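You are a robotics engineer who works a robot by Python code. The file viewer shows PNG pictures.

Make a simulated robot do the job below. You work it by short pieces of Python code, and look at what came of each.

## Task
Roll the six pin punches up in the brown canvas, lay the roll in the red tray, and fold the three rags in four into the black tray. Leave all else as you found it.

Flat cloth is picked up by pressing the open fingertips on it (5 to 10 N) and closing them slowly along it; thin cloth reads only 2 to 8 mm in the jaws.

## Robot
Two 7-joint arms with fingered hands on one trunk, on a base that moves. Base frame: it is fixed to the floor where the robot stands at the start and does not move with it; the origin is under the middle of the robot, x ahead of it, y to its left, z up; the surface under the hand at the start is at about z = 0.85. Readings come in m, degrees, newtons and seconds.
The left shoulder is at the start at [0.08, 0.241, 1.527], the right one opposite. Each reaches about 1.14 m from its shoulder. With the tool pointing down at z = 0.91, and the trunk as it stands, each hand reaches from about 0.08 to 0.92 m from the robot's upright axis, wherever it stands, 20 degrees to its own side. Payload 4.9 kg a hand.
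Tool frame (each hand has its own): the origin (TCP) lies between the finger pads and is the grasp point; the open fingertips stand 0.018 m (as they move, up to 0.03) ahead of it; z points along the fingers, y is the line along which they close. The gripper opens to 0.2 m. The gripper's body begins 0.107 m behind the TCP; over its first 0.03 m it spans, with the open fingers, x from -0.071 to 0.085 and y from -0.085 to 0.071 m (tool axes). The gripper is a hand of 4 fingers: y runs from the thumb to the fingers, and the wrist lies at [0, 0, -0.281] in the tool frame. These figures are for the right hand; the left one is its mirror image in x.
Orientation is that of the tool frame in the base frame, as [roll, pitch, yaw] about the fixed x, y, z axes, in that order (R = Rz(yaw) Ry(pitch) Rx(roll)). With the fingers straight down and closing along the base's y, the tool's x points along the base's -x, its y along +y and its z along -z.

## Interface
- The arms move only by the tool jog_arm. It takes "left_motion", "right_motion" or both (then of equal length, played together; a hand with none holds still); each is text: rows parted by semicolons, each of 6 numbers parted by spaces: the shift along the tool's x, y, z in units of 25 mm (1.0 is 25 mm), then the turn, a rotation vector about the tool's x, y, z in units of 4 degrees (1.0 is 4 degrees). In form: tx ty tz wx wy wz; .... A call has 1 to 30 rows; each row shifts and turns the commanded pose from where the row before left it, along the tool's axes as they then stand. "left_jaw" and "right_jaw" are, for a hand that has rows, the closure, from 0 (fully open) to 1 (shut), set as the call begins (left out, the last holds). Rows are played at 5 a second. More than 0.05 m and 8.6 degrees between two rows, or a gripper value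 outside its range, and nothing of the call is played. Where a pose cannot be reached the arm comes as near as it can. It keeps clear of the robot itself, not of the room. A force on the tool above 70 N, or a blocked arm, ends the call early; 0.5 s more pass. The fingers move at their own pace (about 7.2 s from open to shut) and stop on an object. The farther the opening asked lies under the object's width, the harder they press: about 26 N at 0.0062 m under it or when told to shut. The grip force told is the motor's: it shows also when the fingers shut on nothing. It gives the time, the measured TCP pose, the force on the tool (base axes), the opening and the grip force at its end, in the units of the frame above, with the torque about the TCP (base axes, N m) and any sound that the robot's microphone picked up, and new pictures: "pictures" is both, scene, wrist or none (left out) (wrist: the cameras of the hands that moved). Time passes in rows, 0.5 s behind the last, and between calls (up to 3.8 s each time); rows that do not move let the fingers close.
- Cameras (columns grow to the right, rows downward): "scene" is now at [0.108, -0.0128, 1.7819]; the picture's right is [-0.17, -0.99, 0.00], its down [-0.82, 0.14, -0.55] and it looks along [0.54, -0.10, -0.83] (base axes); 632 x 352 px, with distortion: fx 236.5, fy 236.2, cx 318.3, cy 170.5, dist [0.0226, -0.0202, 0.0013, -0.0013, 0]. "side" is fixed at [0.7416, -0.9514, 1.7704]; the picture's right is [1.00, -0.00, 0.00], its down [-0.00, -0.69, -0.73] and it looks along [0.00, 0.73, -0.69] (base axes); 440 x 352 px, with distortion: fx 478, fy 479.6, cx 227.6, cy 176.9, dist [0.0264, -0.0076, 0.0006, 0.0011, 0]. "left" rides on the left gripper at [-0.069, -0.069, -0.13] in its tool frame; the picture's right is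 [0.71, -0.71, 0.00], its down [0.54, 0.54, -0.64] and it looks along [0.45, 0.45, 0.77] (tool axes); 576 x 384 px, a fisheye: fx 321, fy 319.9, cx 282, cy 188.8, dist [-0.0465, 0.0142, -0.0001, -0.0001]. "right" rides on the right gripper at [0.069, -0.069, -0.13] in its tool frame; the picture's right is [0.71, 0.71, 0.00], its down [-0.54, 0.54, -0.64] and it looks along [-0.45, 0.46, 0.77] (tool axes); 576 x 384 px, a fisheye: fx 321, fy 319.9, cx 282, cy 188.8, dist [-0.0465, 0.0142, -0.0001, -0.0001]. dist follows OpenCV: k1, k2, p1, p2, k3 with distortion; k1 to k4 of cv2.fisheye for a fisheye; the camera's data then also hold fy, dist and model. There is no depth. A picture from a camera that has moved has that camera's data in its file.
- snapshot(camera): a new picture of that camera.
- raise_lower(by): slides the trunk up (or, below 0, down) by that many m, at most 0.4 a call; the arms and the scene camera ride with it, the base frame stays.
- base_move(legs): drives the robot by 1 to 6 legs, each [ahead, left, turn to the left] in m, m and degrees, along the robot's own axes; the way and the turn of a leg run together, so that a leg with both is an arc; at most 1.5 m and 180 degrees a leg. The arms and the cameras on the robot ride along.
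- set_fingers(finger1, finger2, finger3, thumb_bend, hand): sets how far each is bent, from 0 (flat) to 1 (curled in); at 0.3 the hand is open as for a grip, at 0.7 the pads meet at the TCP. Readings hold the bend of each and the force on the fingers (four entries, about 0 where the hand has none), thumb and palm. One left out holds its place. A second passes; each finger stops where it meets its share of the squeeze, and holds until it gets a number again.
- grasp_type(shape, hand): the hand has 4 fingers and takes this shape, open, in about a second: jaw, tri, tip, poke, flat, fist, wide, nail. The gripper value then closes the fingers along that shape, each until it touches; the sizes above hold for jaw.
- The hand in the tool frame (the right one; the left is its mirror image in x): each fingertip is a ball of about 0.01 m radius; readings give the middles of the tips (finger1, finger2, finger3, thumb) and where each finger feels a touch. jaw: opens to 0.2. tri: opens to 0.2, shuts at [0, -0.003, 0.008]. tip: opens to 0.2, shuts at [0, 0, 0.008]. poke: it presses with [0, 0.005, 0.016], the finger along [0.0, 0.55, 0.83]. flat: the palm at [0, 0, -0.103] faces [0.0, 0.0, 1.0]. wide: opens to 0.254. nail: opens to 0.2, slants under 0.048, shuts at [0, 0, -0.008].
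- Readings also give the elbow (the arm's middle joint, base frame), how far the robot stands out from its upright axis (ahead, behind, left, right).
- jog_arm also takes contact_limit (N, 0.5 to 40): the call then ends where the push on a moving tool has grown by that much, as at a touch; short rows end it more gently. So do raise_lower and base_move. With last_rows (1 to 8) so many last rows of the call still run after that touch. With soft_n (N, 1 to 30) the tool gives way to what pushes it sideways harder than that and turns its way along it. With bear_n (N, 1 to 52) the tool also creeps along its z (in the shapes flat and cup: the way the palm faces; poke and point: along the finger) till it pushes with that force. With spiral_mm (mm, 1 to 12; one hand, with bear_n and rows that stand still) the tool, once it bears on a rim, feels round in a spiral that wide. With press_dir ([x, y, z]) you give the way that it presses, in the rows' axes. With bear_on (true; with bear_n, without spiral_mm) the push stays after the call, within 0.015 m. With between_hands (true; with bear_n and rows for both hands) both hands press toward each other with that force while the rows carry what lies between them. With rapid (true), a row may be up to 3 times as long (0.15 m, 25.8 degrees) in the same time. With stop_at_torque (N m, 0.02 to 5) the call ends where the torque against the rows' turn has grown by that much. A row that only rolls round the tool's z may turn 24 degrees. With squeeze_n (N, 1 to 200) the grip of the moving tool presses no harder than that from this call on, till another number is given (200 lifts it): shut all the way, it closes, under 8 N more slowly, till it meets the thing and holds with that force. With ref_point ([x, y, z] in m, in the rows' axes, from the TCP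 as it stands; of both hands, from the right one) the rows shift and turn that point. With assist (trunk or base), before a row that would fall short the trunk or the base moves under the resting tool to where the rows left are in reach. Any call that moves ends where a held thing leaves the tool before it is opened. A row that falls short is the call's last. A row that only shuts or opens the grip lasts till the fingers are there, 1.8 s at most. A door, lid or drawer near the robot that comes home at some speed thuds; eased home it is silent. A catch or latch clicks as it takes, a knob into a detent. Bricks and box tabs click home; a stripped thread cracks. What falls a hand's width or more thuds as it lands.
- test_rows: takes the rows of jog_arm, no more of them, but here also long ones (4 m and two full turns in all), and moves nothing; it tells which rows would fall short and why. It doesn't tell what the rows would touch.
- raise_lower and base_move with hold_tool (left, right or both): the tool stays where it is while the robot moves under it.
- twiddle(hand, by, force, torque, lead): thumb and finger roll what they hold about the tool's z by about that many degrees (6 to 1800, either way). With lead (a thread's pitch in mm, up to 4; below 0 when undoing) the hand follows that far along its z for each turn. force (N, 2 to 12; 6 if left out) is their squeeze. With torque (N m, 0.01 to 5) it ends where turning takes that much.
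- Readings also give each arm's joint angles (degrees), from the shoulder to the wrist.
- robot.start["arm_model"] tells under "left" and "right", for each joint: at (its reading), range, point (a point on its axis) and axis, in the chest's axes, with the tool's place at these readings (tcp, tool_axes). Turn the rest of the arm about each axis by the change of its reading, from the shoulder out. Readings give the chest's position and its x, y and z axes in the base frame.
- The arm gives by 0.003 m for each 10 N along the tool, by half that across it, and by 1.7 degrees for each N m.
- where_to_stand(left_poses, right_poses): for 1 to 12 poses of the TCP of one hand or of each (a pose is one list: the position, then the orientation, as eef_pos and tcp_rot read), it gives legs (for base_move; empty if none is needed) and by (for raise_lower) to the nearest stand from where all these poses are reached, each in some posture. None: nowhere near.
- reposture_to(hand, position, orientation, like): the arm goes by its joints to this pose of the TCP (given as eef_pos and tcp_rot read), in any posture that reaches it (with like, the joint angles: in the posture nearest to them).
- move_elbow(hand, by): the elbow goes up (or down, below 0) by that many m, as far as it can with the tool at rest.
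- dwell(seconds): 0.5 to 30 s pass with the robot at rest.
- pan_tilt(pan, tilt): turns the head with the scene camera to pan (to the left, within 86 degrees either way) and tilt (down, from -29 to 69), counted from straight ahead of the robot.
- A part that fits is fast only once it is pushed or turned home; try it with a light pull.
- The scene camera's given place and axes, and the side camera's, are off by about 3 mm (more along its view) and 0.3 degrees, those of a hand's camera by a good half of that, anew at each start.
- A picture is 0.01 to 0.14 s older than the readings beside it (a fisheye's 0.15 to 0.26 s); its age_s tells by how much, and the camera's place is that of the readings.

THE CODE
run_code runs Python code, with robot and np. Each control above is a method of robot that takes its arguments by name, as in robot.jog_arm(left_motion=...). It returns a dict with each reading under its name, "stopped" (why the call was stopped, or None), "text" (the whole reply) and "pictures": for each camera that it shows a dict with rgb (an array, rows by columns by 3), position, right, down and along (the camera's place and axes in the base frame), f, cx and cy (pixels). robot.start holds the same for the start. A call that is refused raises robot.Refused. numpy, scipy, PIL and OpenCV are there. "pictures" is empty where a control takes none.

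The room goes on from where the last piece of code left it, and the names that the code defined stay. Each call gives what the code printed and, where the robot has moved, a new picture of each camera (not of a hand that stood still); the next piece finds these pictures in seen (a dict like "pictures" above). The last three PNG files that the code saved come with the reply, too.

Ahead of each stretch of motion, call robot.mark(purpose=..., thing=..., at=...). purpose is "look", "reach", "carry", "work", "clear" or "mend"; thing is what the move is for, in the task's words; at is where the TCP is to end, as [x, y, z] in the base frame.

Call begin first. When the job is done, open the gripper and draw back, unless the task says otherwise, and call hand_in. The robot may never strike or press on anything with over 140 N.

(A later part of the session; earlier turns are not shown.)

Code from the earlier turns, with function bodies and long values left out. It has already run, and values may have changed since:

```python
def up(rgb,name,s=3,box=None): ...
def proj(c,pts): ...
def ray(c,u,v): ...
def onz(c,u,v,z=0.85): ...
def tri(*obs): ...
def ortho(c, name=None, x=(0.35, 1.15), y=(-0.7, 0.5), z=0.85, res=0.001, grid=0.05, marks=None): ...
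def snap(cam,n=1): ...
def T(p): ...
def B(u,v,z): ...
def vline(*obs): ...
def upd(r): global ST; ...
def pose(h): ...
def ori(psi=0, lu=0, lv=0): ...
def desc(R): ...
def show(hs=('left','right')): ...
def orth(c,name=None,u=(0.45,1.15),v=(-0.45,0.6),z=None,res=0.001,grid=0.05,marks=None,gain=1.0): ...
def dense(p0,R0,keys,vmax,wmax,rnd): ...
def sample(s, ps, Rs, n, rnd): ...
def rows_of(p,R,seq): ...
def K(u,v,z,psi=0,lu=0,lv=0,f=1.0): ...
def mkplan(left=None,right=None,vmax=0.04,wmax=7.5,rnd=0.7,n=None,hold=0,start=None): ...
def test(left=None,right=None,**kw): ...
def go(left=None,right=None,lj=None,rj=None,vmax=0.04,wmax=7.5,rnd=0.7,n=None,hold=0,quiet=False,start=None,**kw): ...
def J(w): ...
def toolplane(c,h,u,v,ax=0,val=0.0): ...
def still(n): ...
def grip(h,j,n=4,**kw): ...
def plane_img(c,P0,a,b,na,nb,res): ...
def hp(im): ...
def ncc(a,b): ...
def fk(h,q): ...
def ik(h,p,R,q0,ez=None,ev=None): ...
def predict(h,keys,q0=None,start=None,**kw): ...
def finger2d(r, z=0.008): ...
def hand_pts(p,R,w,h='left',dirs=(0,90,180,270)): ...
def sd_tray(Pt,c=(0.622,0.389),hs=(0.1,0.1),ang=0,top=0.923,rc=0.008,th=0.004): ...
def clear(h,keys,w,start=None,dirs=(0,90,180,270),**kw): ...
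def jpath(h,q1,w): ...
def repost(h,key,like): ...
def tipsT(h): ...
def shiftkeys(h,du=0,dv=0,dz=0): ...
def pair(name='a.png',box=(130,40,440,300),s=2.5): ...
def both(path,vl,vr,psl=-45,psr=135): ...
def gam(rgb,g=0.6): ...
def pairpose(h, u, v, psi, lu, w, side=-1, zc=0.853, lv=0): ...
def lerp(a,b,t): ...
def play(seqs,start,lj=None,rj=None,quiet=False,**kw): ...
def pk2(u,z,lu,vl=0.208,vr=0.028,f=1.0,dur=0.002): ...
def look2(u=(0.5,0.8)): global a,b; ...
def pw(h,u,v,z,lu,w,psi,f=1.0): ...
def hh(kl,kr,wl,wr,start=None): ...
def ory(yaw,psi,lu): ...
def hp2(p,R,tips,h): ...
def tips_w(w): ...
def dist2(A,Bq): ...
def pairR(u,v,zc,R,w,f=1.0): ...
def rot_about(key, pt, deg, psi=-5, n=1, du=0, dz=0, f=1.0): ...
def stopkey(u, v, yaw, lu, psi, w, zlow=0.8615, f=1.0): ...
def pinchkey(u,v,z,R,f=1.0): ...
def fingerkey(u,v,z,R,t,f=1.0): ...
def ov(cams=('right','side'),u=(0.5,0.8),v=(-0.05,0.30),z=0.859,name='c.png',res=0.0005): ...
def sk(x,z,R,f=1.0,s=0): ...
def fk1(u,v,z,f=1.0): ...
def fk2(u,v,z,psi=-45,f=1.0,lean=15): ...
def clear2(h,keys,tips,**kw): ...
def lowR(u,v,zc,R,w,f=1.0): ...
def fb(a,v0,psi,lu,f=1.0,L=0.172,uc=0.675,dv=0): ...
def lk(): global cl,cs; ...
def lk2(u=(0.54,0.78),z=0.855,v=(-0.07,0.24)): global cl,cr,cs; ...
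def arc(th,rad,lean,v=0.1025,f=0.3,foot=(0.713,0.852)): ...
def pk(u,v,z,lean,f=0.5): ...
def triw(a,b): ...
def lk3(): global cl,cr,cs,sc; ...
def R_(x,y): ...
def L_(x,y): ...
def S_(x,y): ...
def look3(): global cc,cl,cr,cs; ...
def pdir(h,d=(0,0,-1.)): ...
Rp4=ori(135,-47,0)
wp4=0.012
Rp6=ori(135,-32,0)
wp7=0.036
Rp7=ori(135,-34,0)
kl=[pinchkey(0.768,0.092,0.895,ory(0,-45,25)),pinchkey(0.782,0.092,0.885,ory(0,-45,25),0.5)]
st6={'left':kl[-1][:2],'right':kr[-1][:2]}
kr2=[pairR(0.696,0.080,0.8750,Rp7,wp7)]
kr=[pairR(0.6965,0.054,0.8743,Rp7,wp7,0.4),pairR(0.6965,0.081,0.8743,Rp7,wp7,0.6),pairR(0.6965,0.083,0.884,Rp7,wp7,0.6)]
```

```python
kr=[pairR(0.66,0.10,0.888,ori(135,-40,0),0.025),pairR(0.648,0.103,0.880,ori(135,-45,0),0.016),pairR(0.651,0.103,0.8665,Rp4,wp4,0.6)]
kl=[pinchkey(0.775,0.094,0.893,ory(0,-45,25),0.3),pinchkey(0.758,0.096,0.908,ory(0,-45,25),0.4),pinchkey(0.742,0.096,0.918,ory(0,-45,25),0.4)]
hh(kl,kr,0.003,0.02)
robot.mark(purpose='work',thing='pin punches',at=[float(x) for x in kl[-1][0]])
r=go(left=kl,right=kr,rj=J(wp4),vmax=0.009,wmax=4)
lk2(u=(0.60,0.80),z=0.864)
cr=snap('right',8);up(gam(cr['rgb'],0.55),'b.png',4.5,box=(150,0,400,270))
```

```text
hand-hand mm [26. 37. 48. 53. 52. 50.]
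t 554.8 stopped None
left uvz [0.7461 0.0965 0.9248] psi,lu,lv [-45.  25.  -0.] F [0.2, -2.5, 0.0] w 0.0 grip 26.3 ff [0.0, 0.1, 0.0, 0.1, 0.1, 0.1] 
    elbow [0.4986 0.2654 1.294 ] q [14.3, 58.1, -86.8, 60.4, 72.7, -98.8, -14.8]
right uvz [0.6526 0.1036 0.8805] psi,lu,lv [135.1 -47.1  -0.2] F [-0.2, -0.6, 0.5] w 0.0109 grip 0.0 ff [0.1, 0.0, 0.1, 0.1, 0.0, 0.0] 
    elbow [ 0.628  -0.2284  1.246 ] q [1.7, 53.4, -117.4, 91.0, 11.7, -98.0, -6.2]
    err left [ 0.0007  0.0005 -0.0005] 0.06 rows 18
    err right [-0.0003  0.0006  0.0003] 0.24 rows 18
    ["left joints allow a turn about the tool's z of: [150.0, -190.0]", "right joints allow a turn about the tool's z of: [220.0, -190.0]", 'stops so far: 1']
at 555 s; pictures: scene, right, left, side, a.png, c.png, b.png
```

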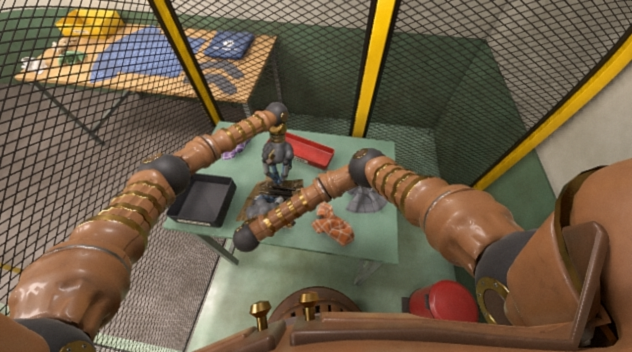

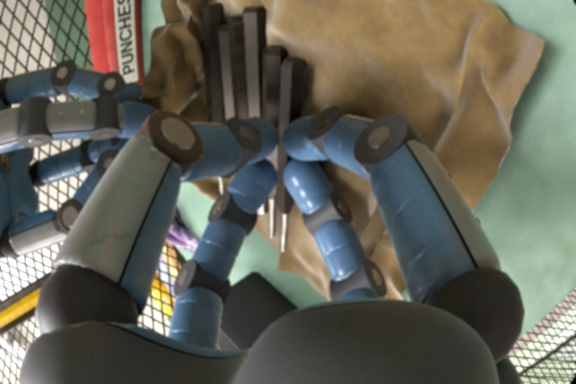

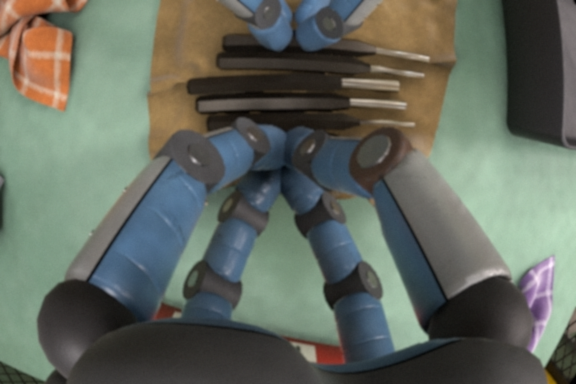

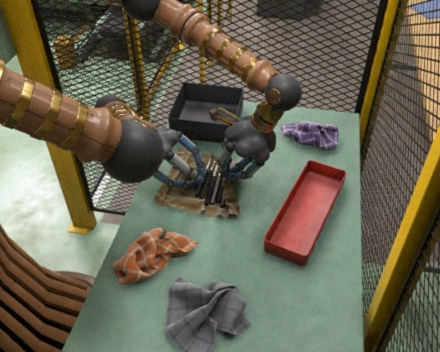

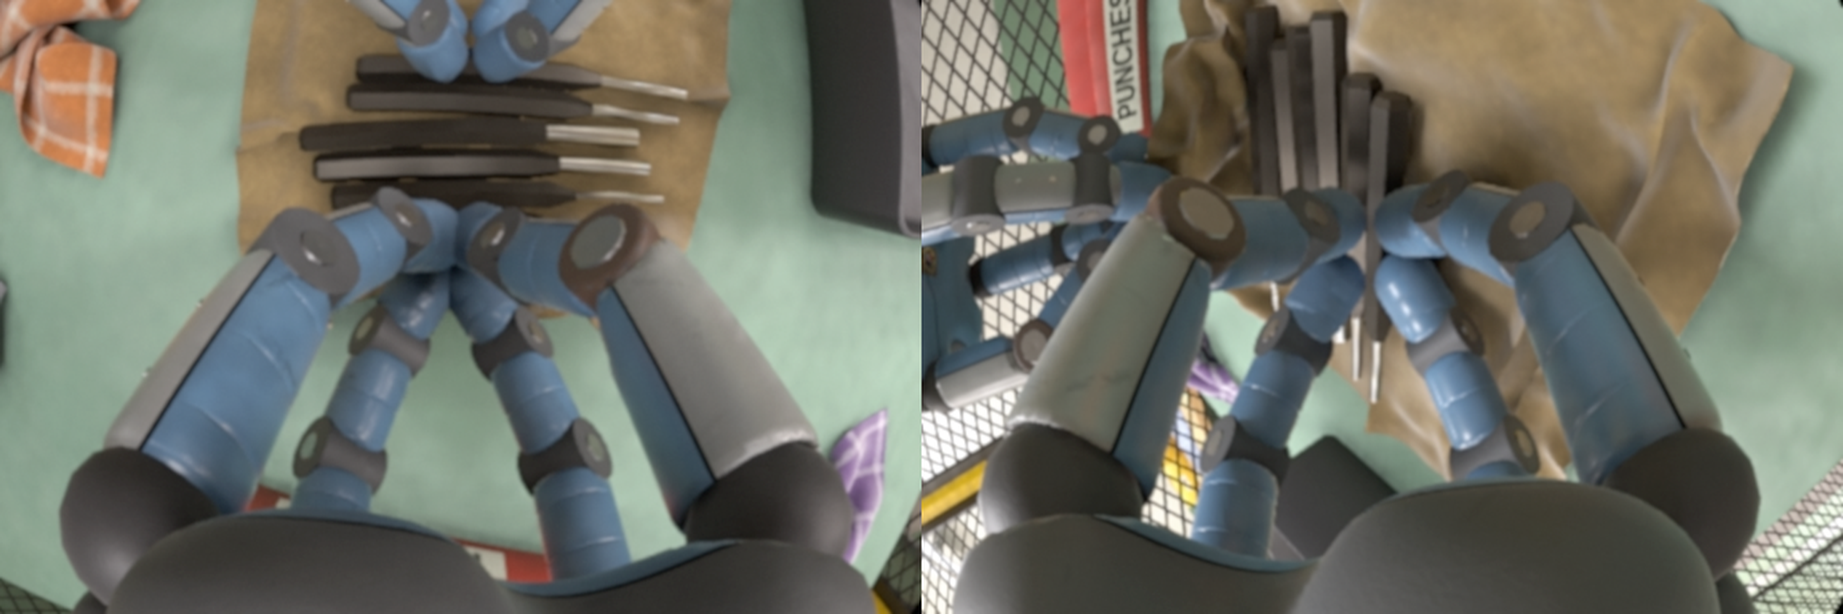

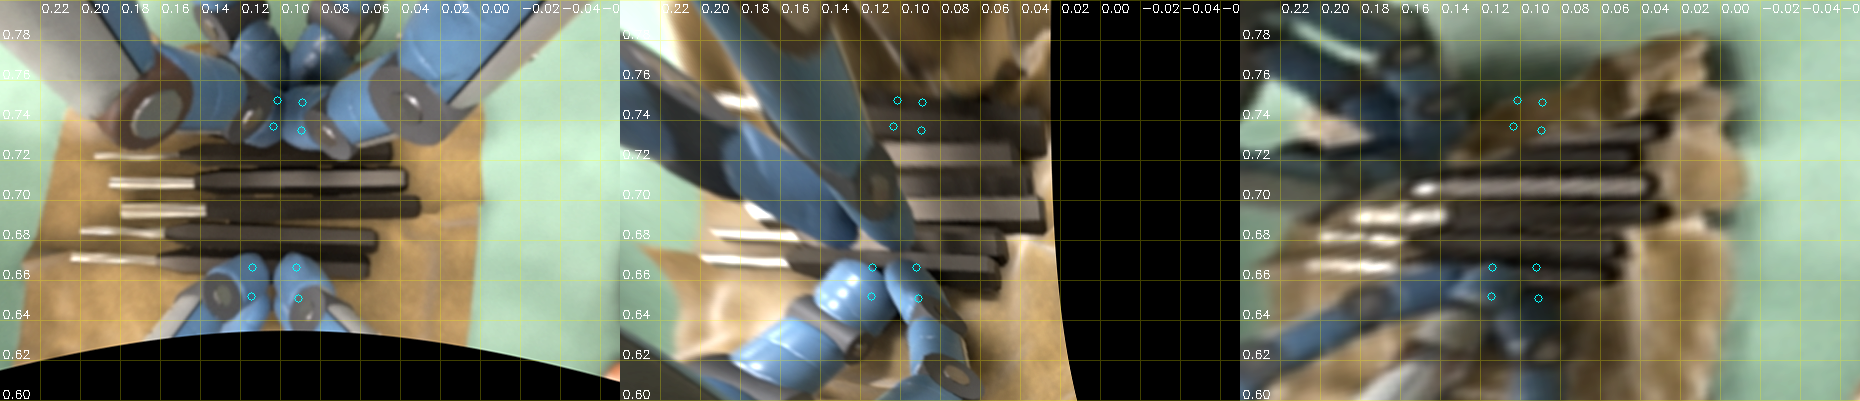

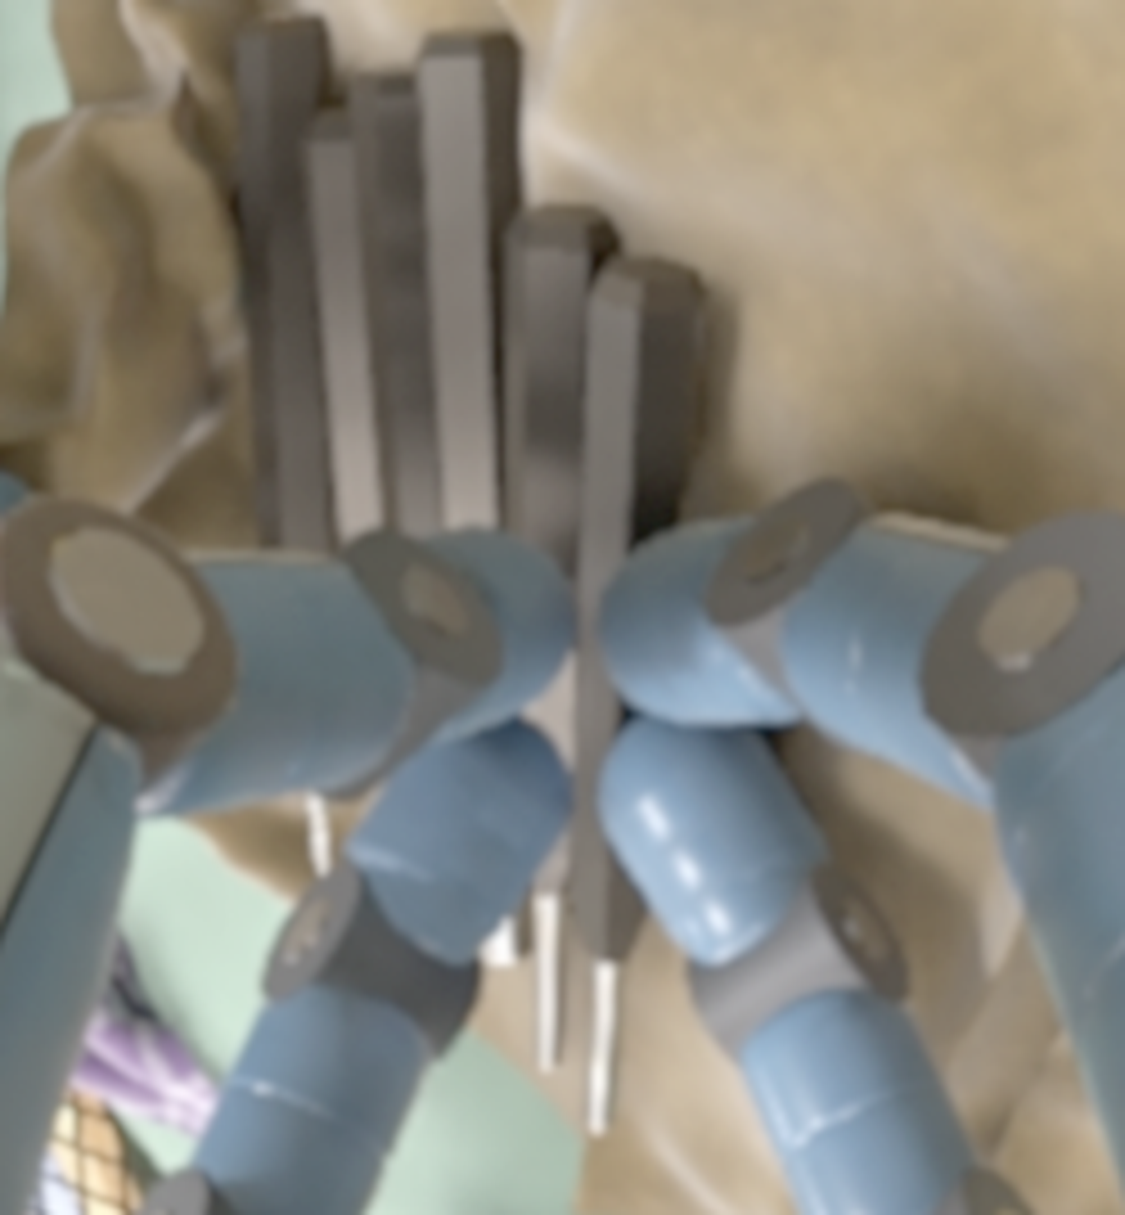

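```python
kl=[pinchkey(0.734,0.093,0.929,ory(0,-45,25)),pinchkey(0.718,0.091,0.934,ory(0,-45,26)),pinchkey(0.699,0.090,0.933,ory(0,-45,27))]
hh(kl,None,0.003,wp4)
r=go(left=kl,vmax=0.005,wmax=4)
show(['right'])
lk2(u=(0.60,0.80),z=0.866)
cr=snap('right',8);up(gam(cr['rgb'],0.5),'b.png',4.5,box=(150,0,400,270))
```

```text
hand-hand mm [47. 30. 18.]
t 557.6 stopped None
left uvz [0.7017 0.0899 0.9404] psi,lu,lv [-45.1  26.9   0. ] F [1.7, -2.1, -0.4] w 0.0 grip 25.8 ff [0.1, 0.1, 0.1, 0.0, 0.0, 0.0] 
    elbow [0.4751 0.2937 1.283 ] q [19.8, 56.6, -88.9, 71.0, 73.2, -102.4, -9.0]
    err left [-0.0009 -0.0001  0.0003] 0.13 rows 12
    ["left joints allow a turn about the tool's z of: [160.0, -190.0]", 'stops so far: 1']
t 557.6 stopped None
right uvz [0.6521 0.1038 0.8807] psi,lu,lv [135.1 -47.1  -0.2] F [-1.2, -0.3, 1.4] w 0.0116 grip 0.0 ff [1.0, 0.5, 0.0, 0.0, 0.0, 0.0] 
    elbow [ 0.6268 -0.2276  1.247 ] q [1.7, 53.4, -117.4, 90.9, 11.7, -98.0, -6.1]
at 558 s; pictures: scene, left, side, a.png, c.png, b.png
```

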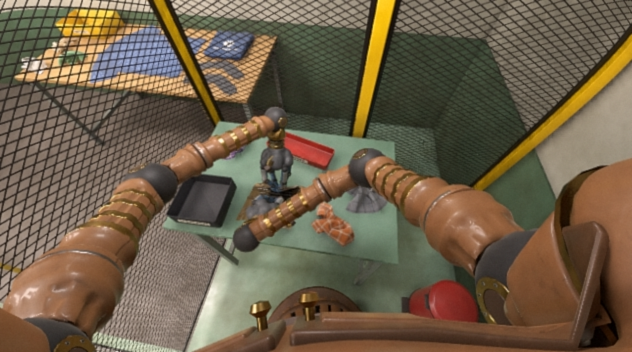

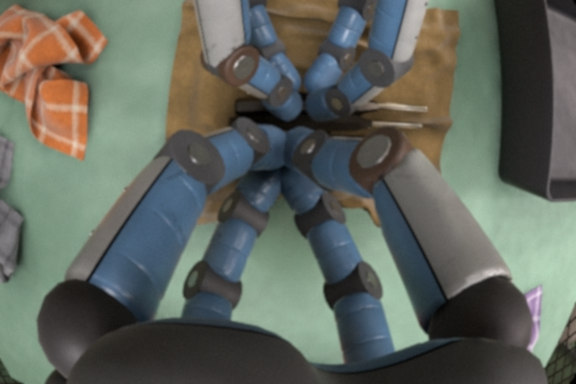

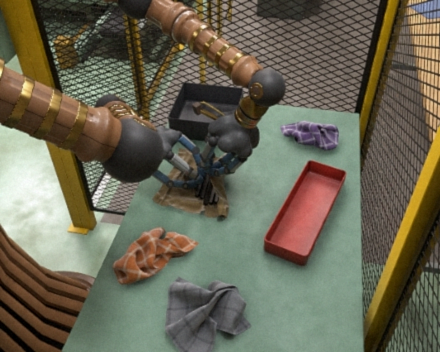

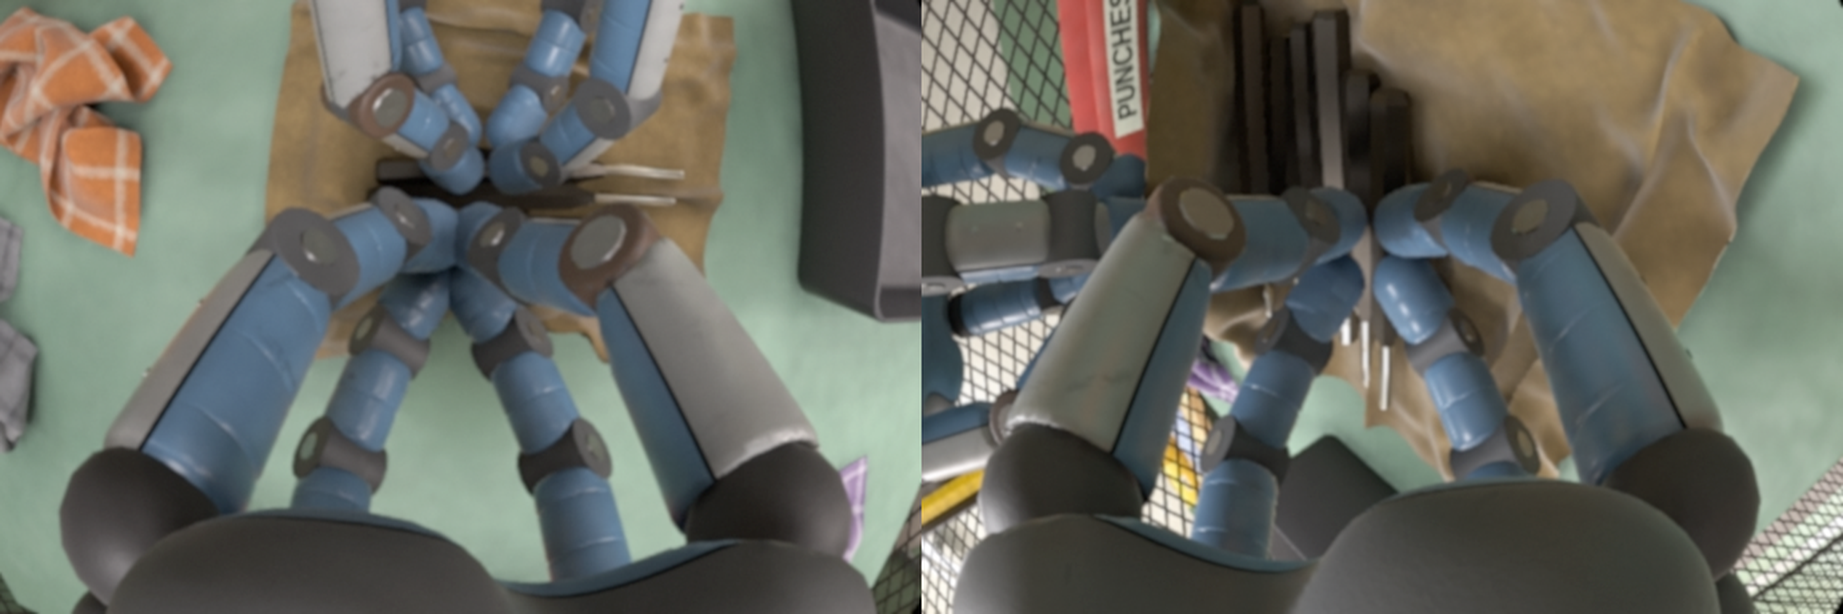

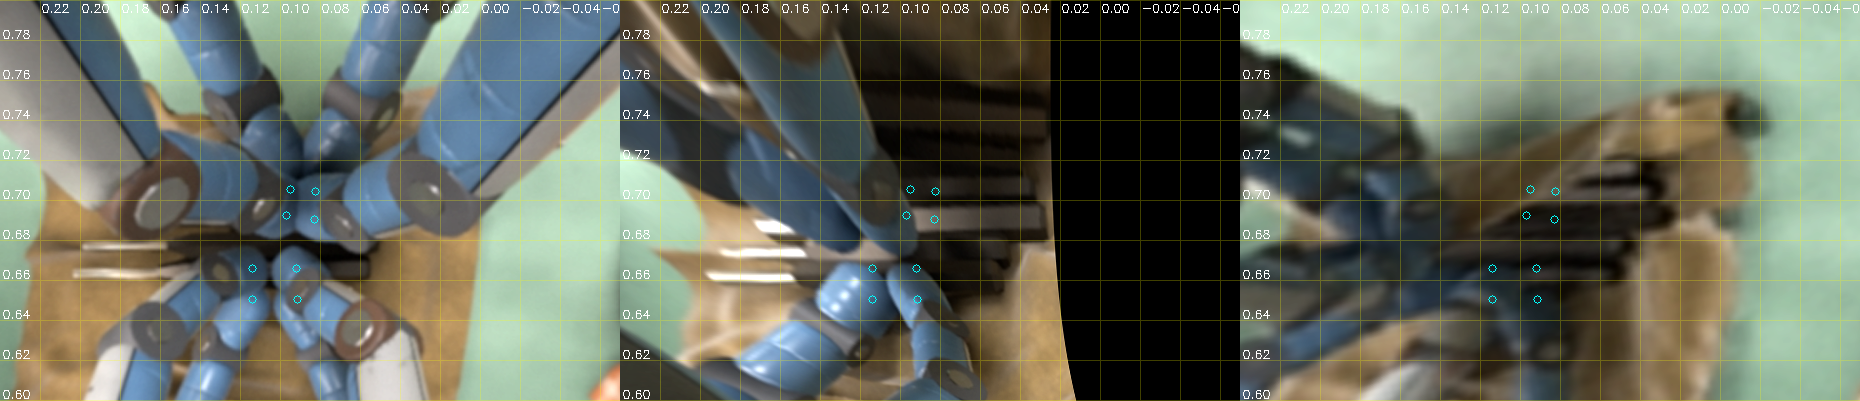

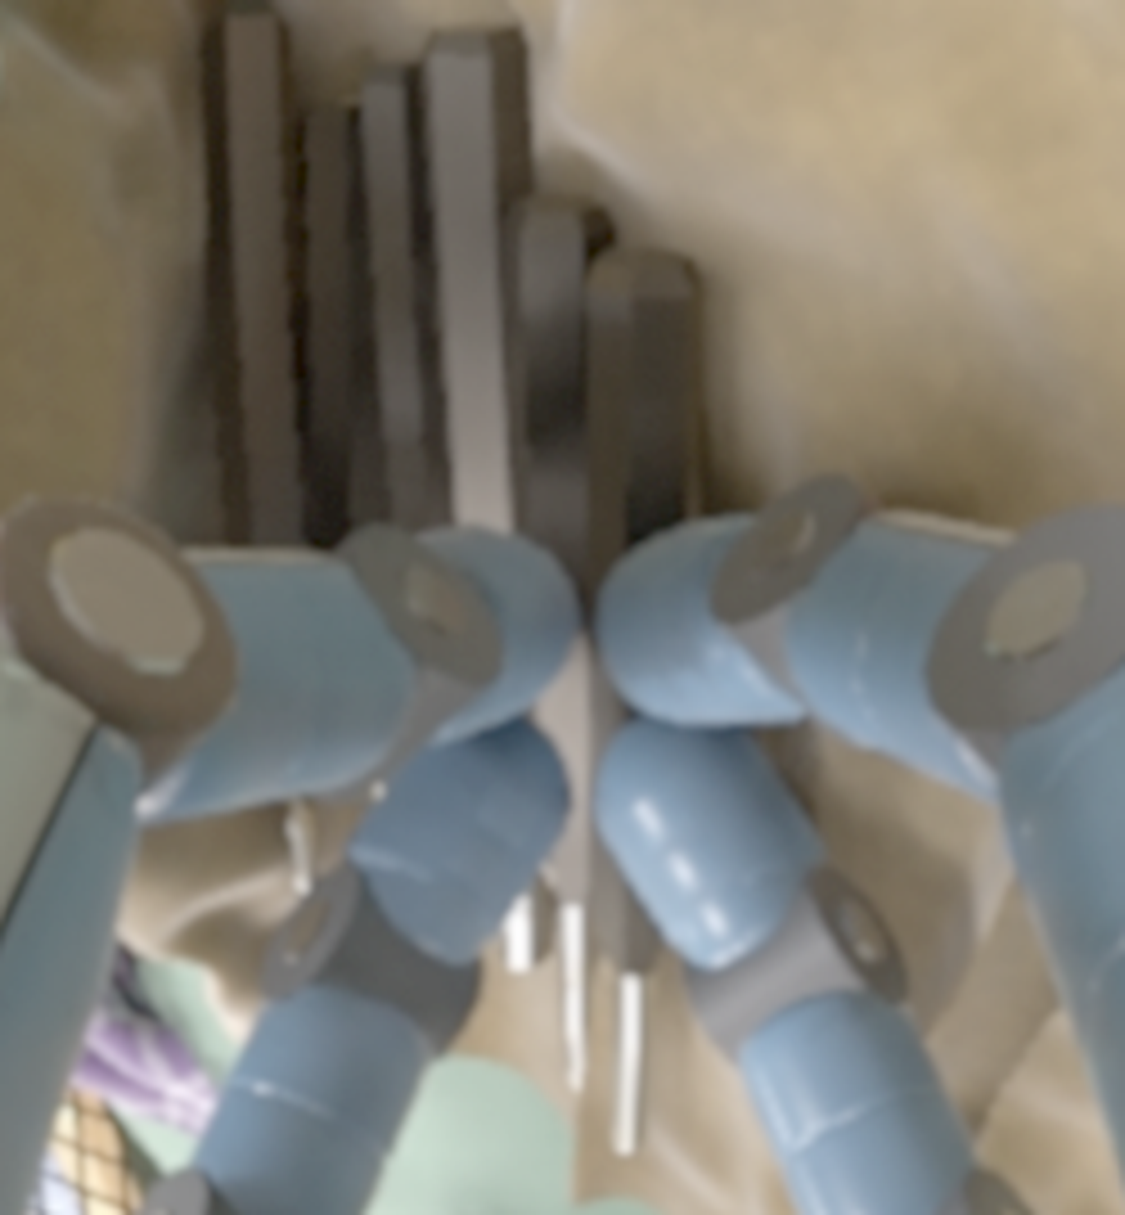

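```python
kl=[pinchkey(0.690,0.091,0.935,ory(0,-45,28)),pinchkey(0.681,0.093,0.935,ory(0,-45,29))]
hh(kl,None,0.003,wp4)
```

```text
hand-hand mm [15.  9.  6.]
at 558 s; pictures: none, as the robot has not moved
```

```python
r=go(left=kl,vmax=0.004,wmax=4)
show(['right'])
lk2(u=(0.60,0.80),z=0.866)
cr=snap('right',8);up(gam(cr['rgb'],0.5),'b.png',4.5,box=(150,0,400,270))
```

```text
t 559.9 stopped None
left uvz [0.6859 0.0932 0.9424] psi,lu,lv [-45.2  29.1   0.2] F [-0.3, -2.5, 0.5] w 0.0 grip 26.2 ff [0.1, 0.0, 0.1, 0.0, 0.1, 0.1] 
    elbow [0.4692 0.2987 1.279 ] q [21.0, 55.9, -89.1, 72.2, 73.9, -104.3, -8.7]
    err left [0.001  0.0002 0.0004] 0.28 rows 7
    ["left joints allow a turn about the tool's z of: [160.0, -180.0]", 'stops so far: 1']
t 559.9 stopped None
right uvz [0.652  0.1036 0.881 ] psi,lu,lv [135.1 -47.1  -0.2] F [-2.0, -0.6, 2.7] w 0.0112 grip 0.0 ff [2.0, 1.1, 0.0, 0.0, 0.1, 0.1] 
    elbow [ 0.6268 -0.2276  1.247 ] q [1.7, 53.4, -117.4, 91.0, 11.7, -98.0, -6.1]
at 560 s; pictures: scene, left, side, a.png, c.png, b.png
```

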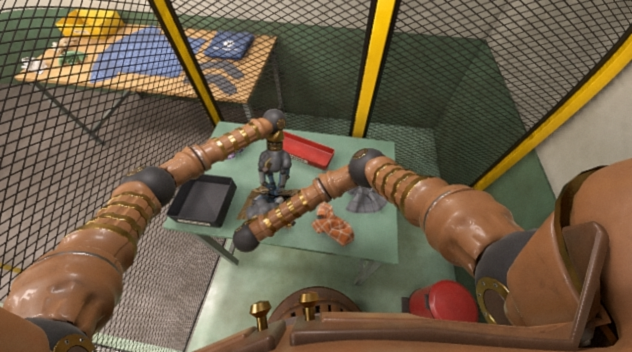

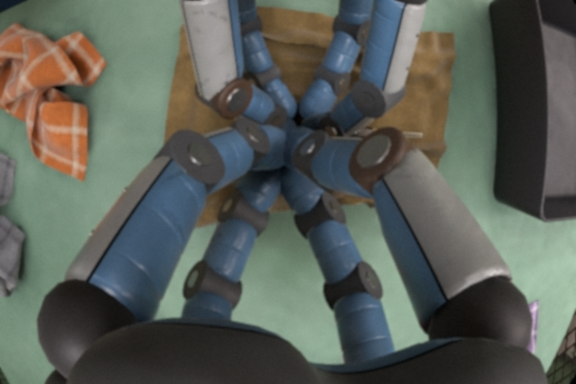

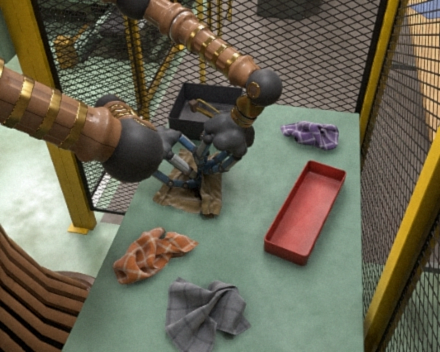

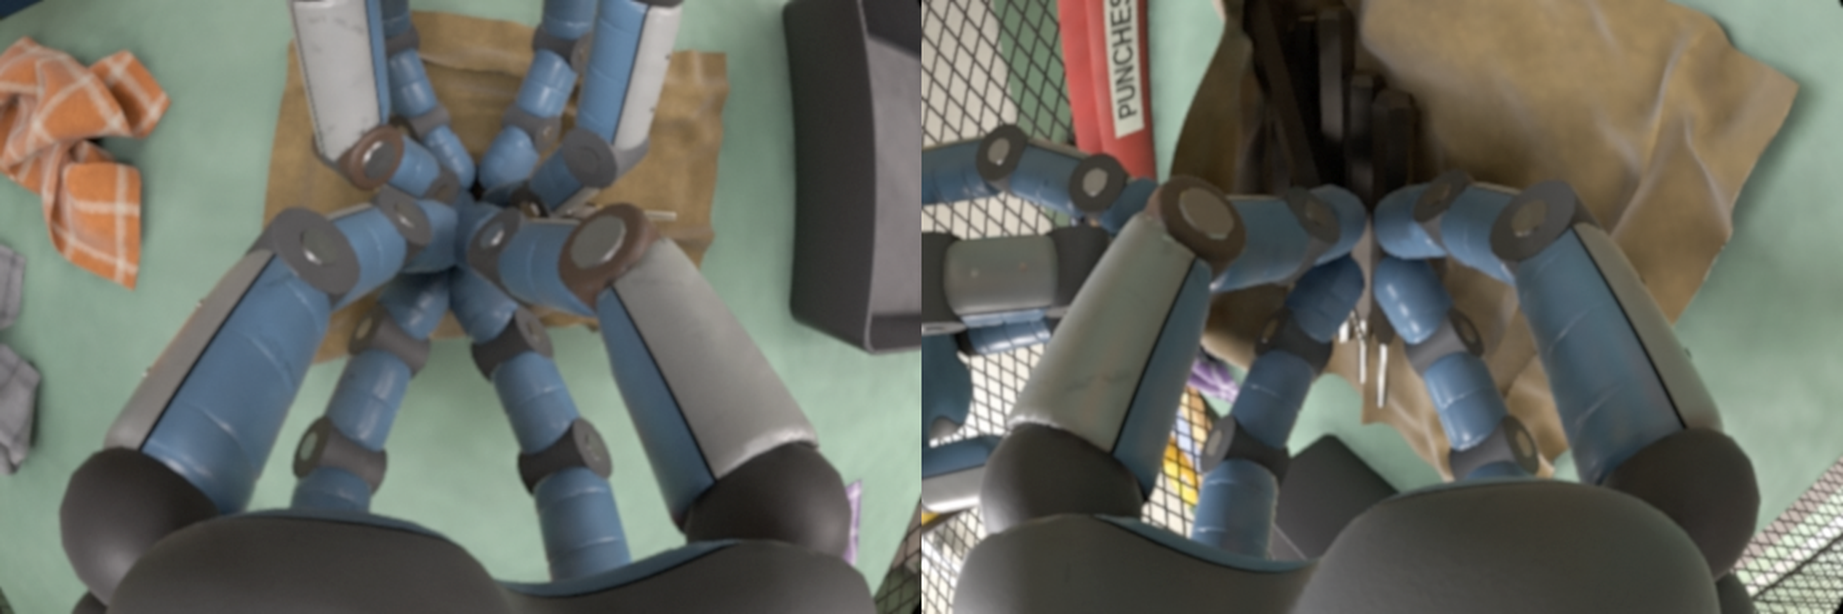

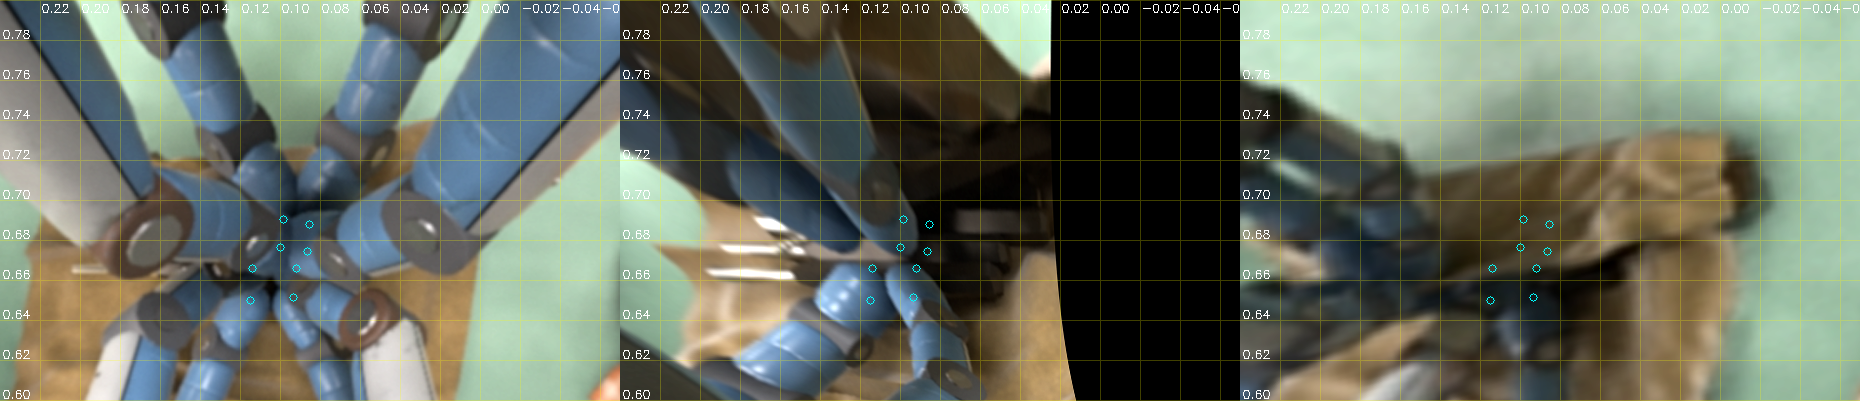

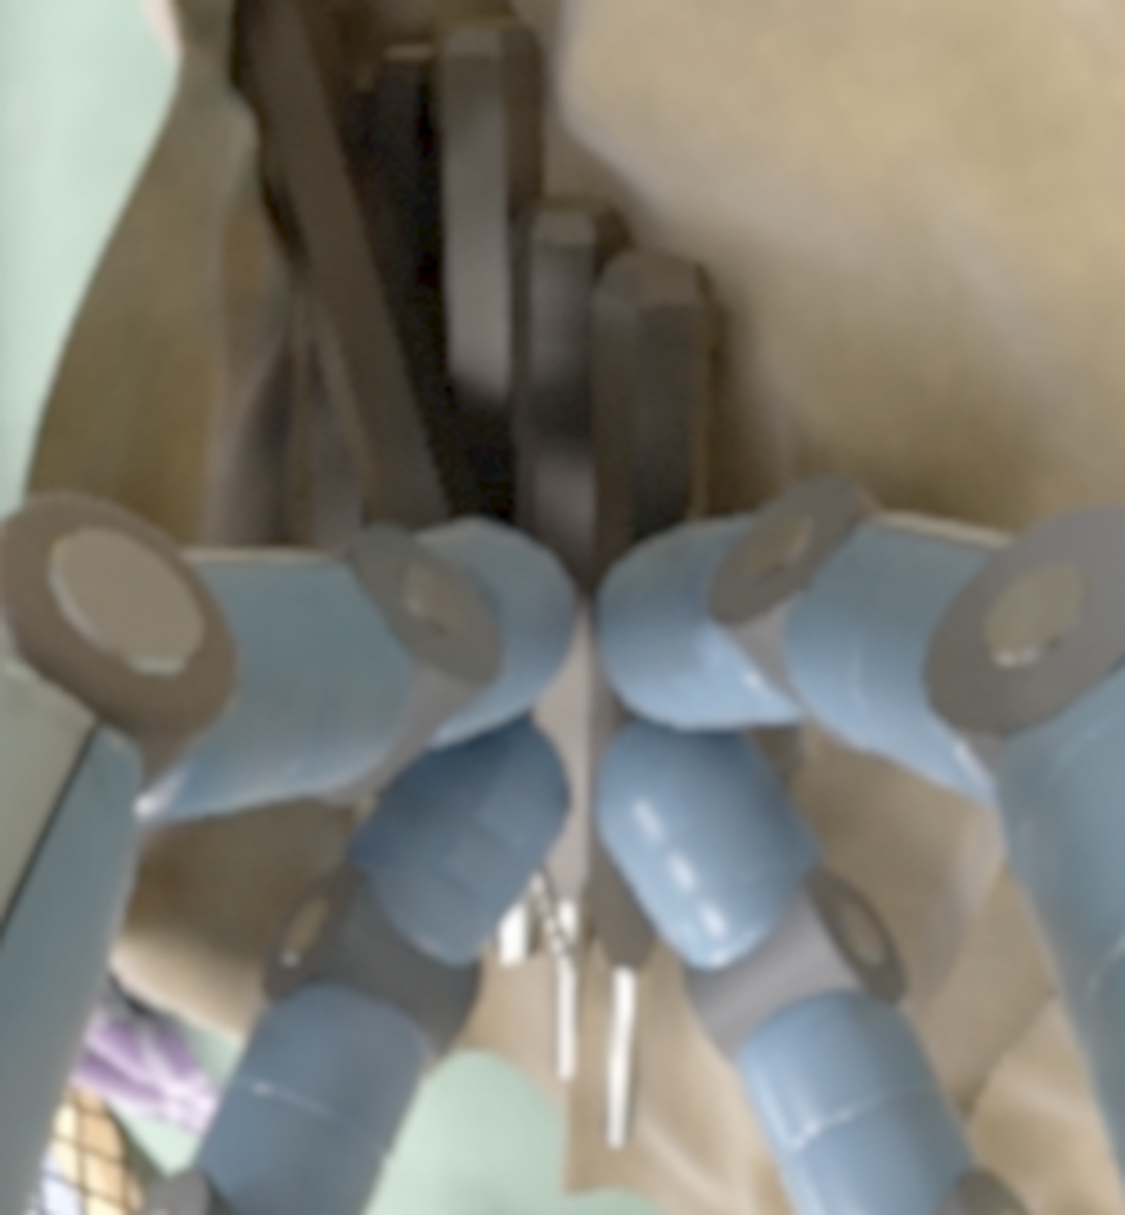

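```python
kl=[pinchkey(0.684,0.090,0.929,ory(0,-45,28),0.35),pinchkey(0.676,0.089,0.920,ory(0,-45,22),0.35)]
kr=[pairR(0.650,0.103,0.8668,Rp4,wp4,0.05),pairR(0.635,0.103,0.872,Rp4,wp4,0.6),pairR(0.605,0.095,0.885,ori(135,-43,0),wp4),pairR(0.575,0.05,0.905,ori(135,-30,-5),wp4)]
hh(kl,kr,0.003,wp4)
pl=mkplan(kl,kr,vmax=0.012,wmax=4)
for a,b in zip(pl['left'][1],pl['right'][1]): print(T(a[0]),T(b[0]))
```

```text
hand-hand mm [ 7. 13. 28. 36. 44. 45.]
[0.6861 0.0929 0.9417] [0.6519 0.1035 0.8809]
[0.6866 0.0921 0.9401] [0.6507 0.1032 0.8811]
[0.6871 0.0911 0.9382] [0.6464 0.103  0.8824]
[0.6873 0.0903 0.9365] [0.6397 0.1027 0.8848]
[0.6867 0.0899 0.9352] [0.6313 0.1013 0.8883]
[0.6857 0.0898 0.934 ] [0.6213 0.0986 0.8926]
[0.6846 0.0896 0.933 ] [0.6117 0.0949 0.8971]
[0.6835 0.0895 0.9319] [0.6042 0.088  0.9012]
[0.6824 0.0894 0.9308] [0.5984 0.079  0.9052]
[0.6814 0.0893 0.9297] [0.5928 0.0695 0.9091]
[0.6803 0.0891 0.9287] [0.5873 0.0602 0.913 ]
[0.6794 0.089  0.9278] [0.5828 0.0525 0.9161]
[0.679  0.089  0.9274] [0.5808 0.0491 0.9175]
at 560 s; pictures: none, as the robot has not moved
```

```python
robot.mark(purpose='work',thing='brown canvas',at=[float(x) for x in kl[-1][0]])
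r=go(left=kl,right=kr,vmax=0.012,wmax=4)
lk2(u=(0.54,0.78),z=0.866)
cr=snap('right',8);up(gam(cr['rgb'],0.55),'b.png',3.5,box=(60,40,400,330))
```

```text
t 563.2 stopped None
left uvz [0.6785 0.0891 0.9274] psi,lu,lv [-45.1  22.3  -0.4] F [0.3, -1.3, 0.0] w 0.0 grip 26.4 ff [0.0, 0.0, 0.1, 0.0, 0.0, 0.0] 
    elbow [0.4462 0.3189 1.268 ] q [25.7, 54.7, -92.5, 80.3, 69.1, -99.7, -5.1]
right uvz [0.5822 0.0483 0.9171] psi,lu,lv [135.  -30.   -5.1] F [-1.8, 2.0, -0.8] w 0.0116 grip 0.1 ff [0.0, 0.0, 0.1, 0.1, 0.1, 0.0] 
    elbow [ 0.6564 -0.3178  1.253 ] q [16.8, 54.8, -119.9, 112.5, 18.6, -95.6, -7.1]
    err left [-0.0005  0.0001 -0.    ] 0.48 rows 13
    err right [ 0.0013 -0.0008 -0.0004] 0.08 rows 13
    ["left joints allow a turn about the tool's z of: [170.0, -180.0]", "right joints allow a turn about the tool's z of: [230.0, -200.0]", 'stops so far: 1']
at 563 s; pictures: scene, right, left, side, a.png, c.png, b.png
```

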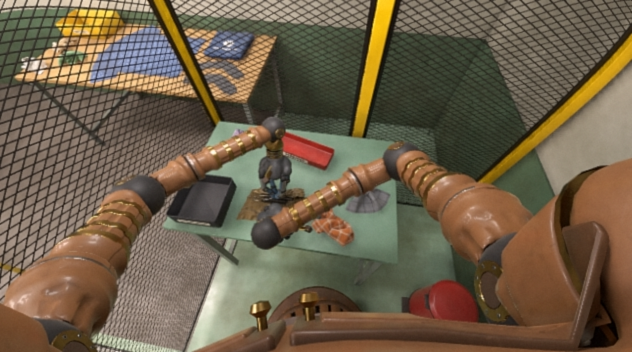

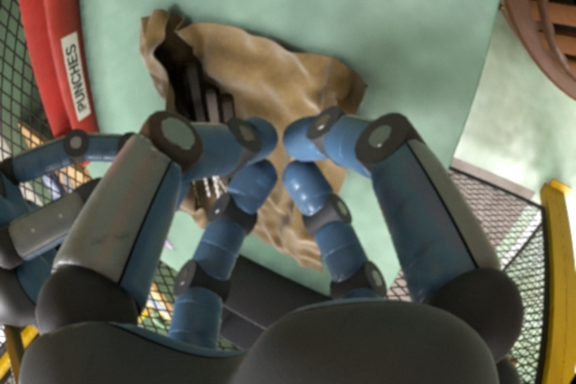

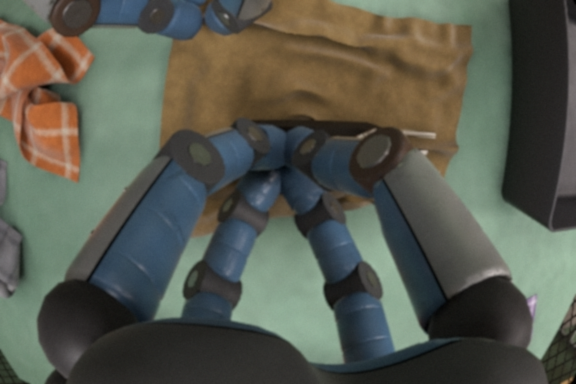

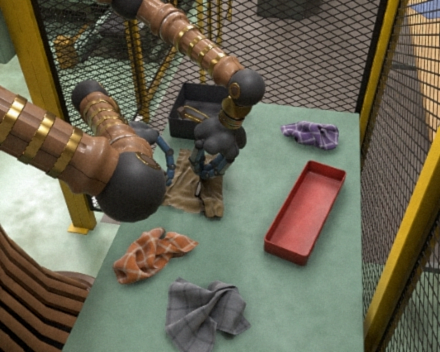

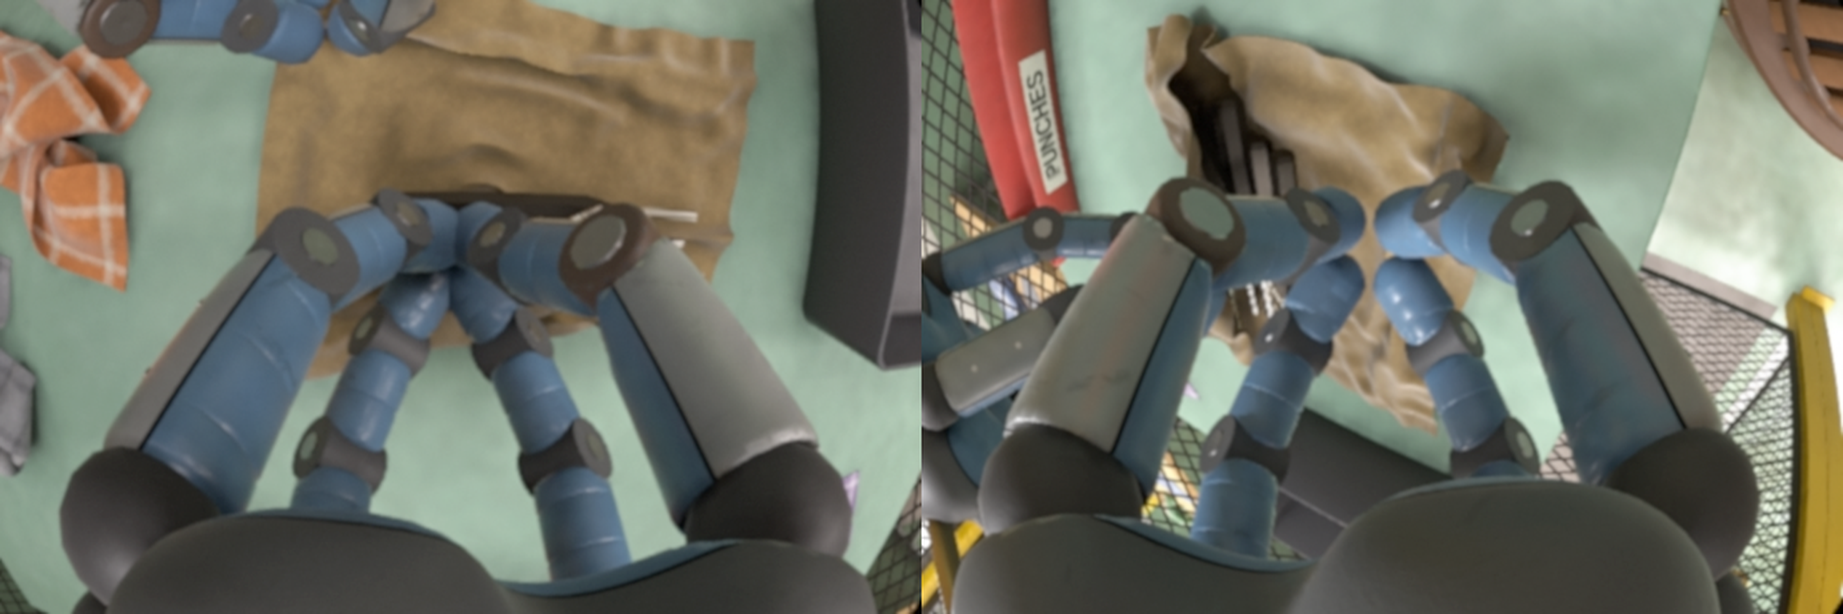

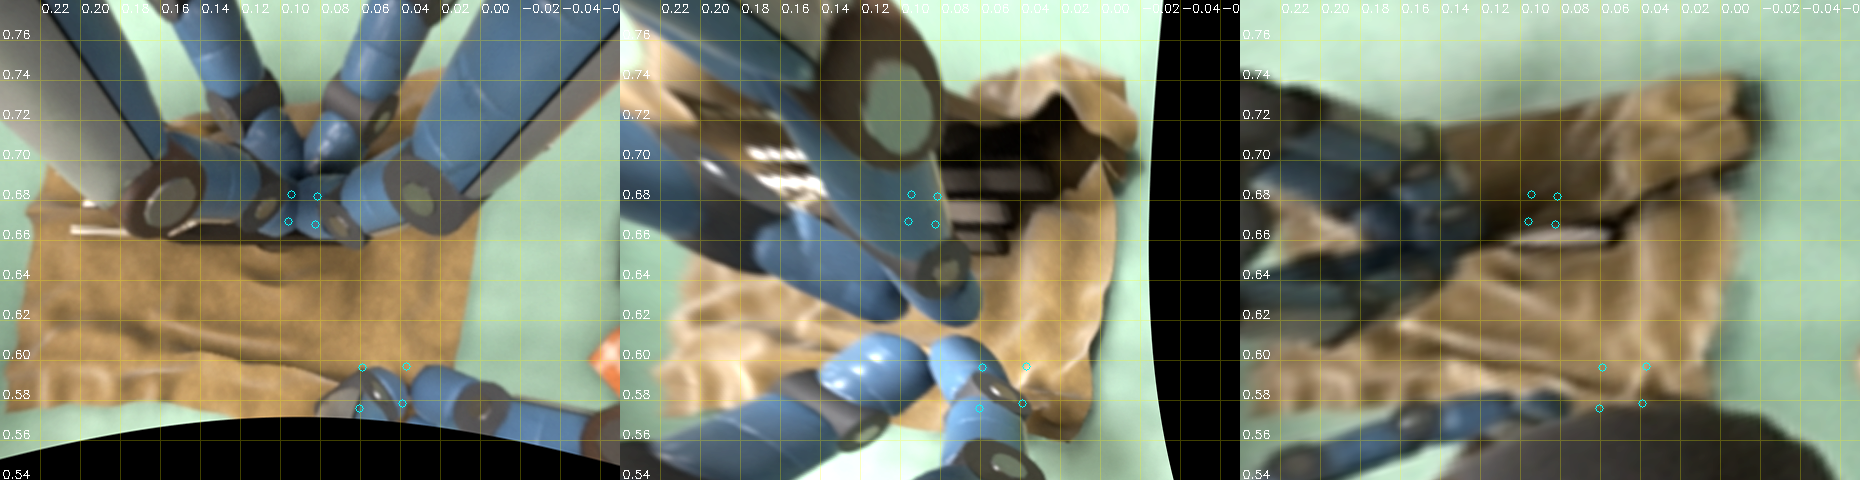

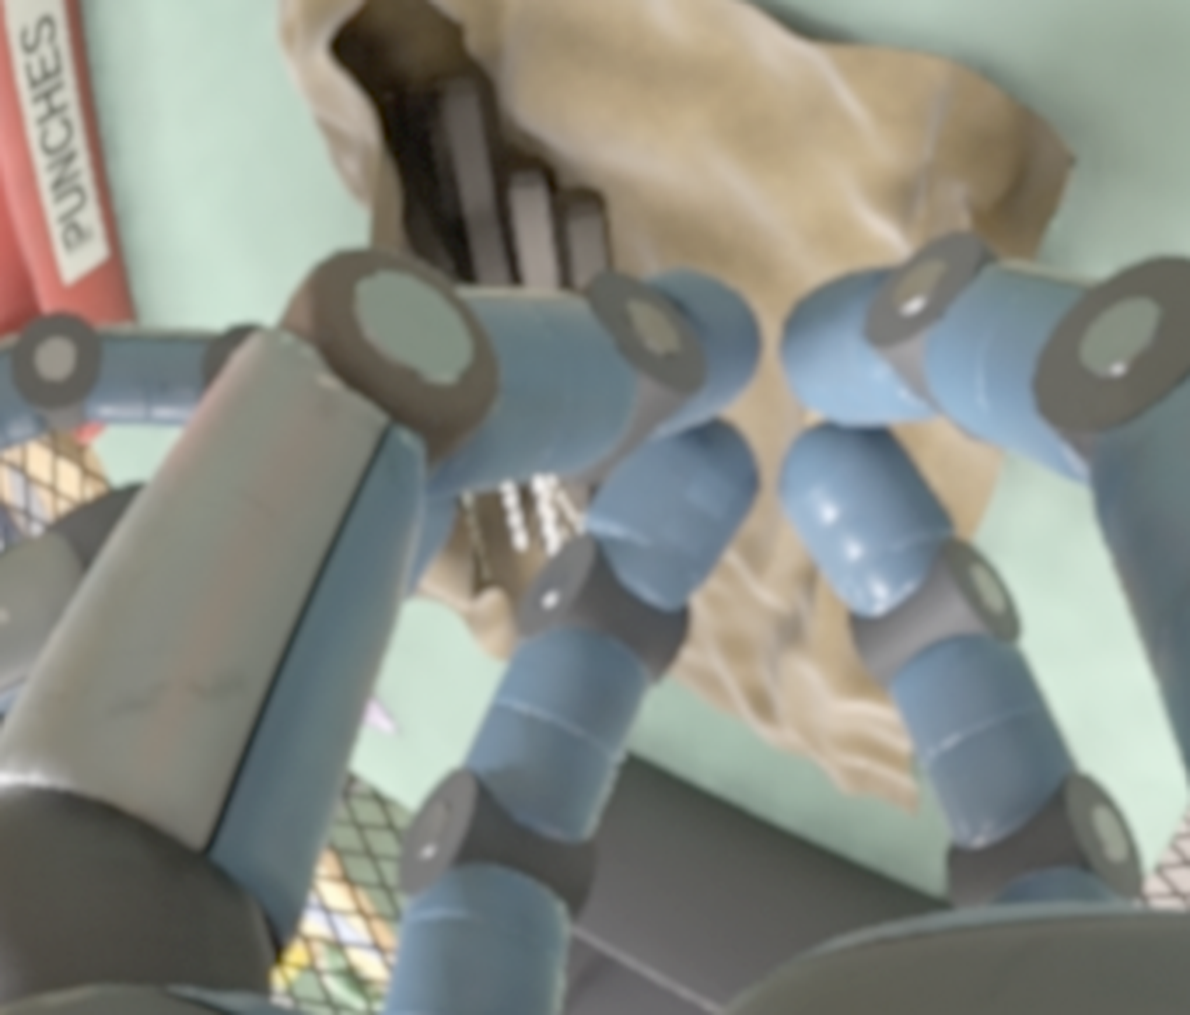

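```python
kl=[pinchkey(0.670,0.090,0.908,ory(0,-45,10),0.6),pinchkey(0.664,0.092,0.896,ory(0,-45,-8),0.6),pinchkey(0.661,0.093,0.888,ory(0,-45,-22),0.6)]
kr=[K(0.58,-0.01,0.935,135,-15,-10),K(0.585,-0.06,0.95,135,-5,-12,0.5)]
hh(kl,kr,0.003,wp4);predict('left',kl);clear('left',kl,0.003)
```

```text
hand-hand mm [40. 29. 17. 11.  8. 11. 17. 23. 33. 44. 50. 52.]
left pred elbow v range 0.3214 0.3971 end [0.2773 0.3971 1.2163] q [  56.   48. -119.  113.   23.  -73.   10.] maxerr 0.0
left clearance mm black,red,table,lfence,bfence [141.4 158.5  23.5 412.1 348.6] at rows [11  0 11 11  0]
at 563 s; pictures: none, as the robot has not moved
```

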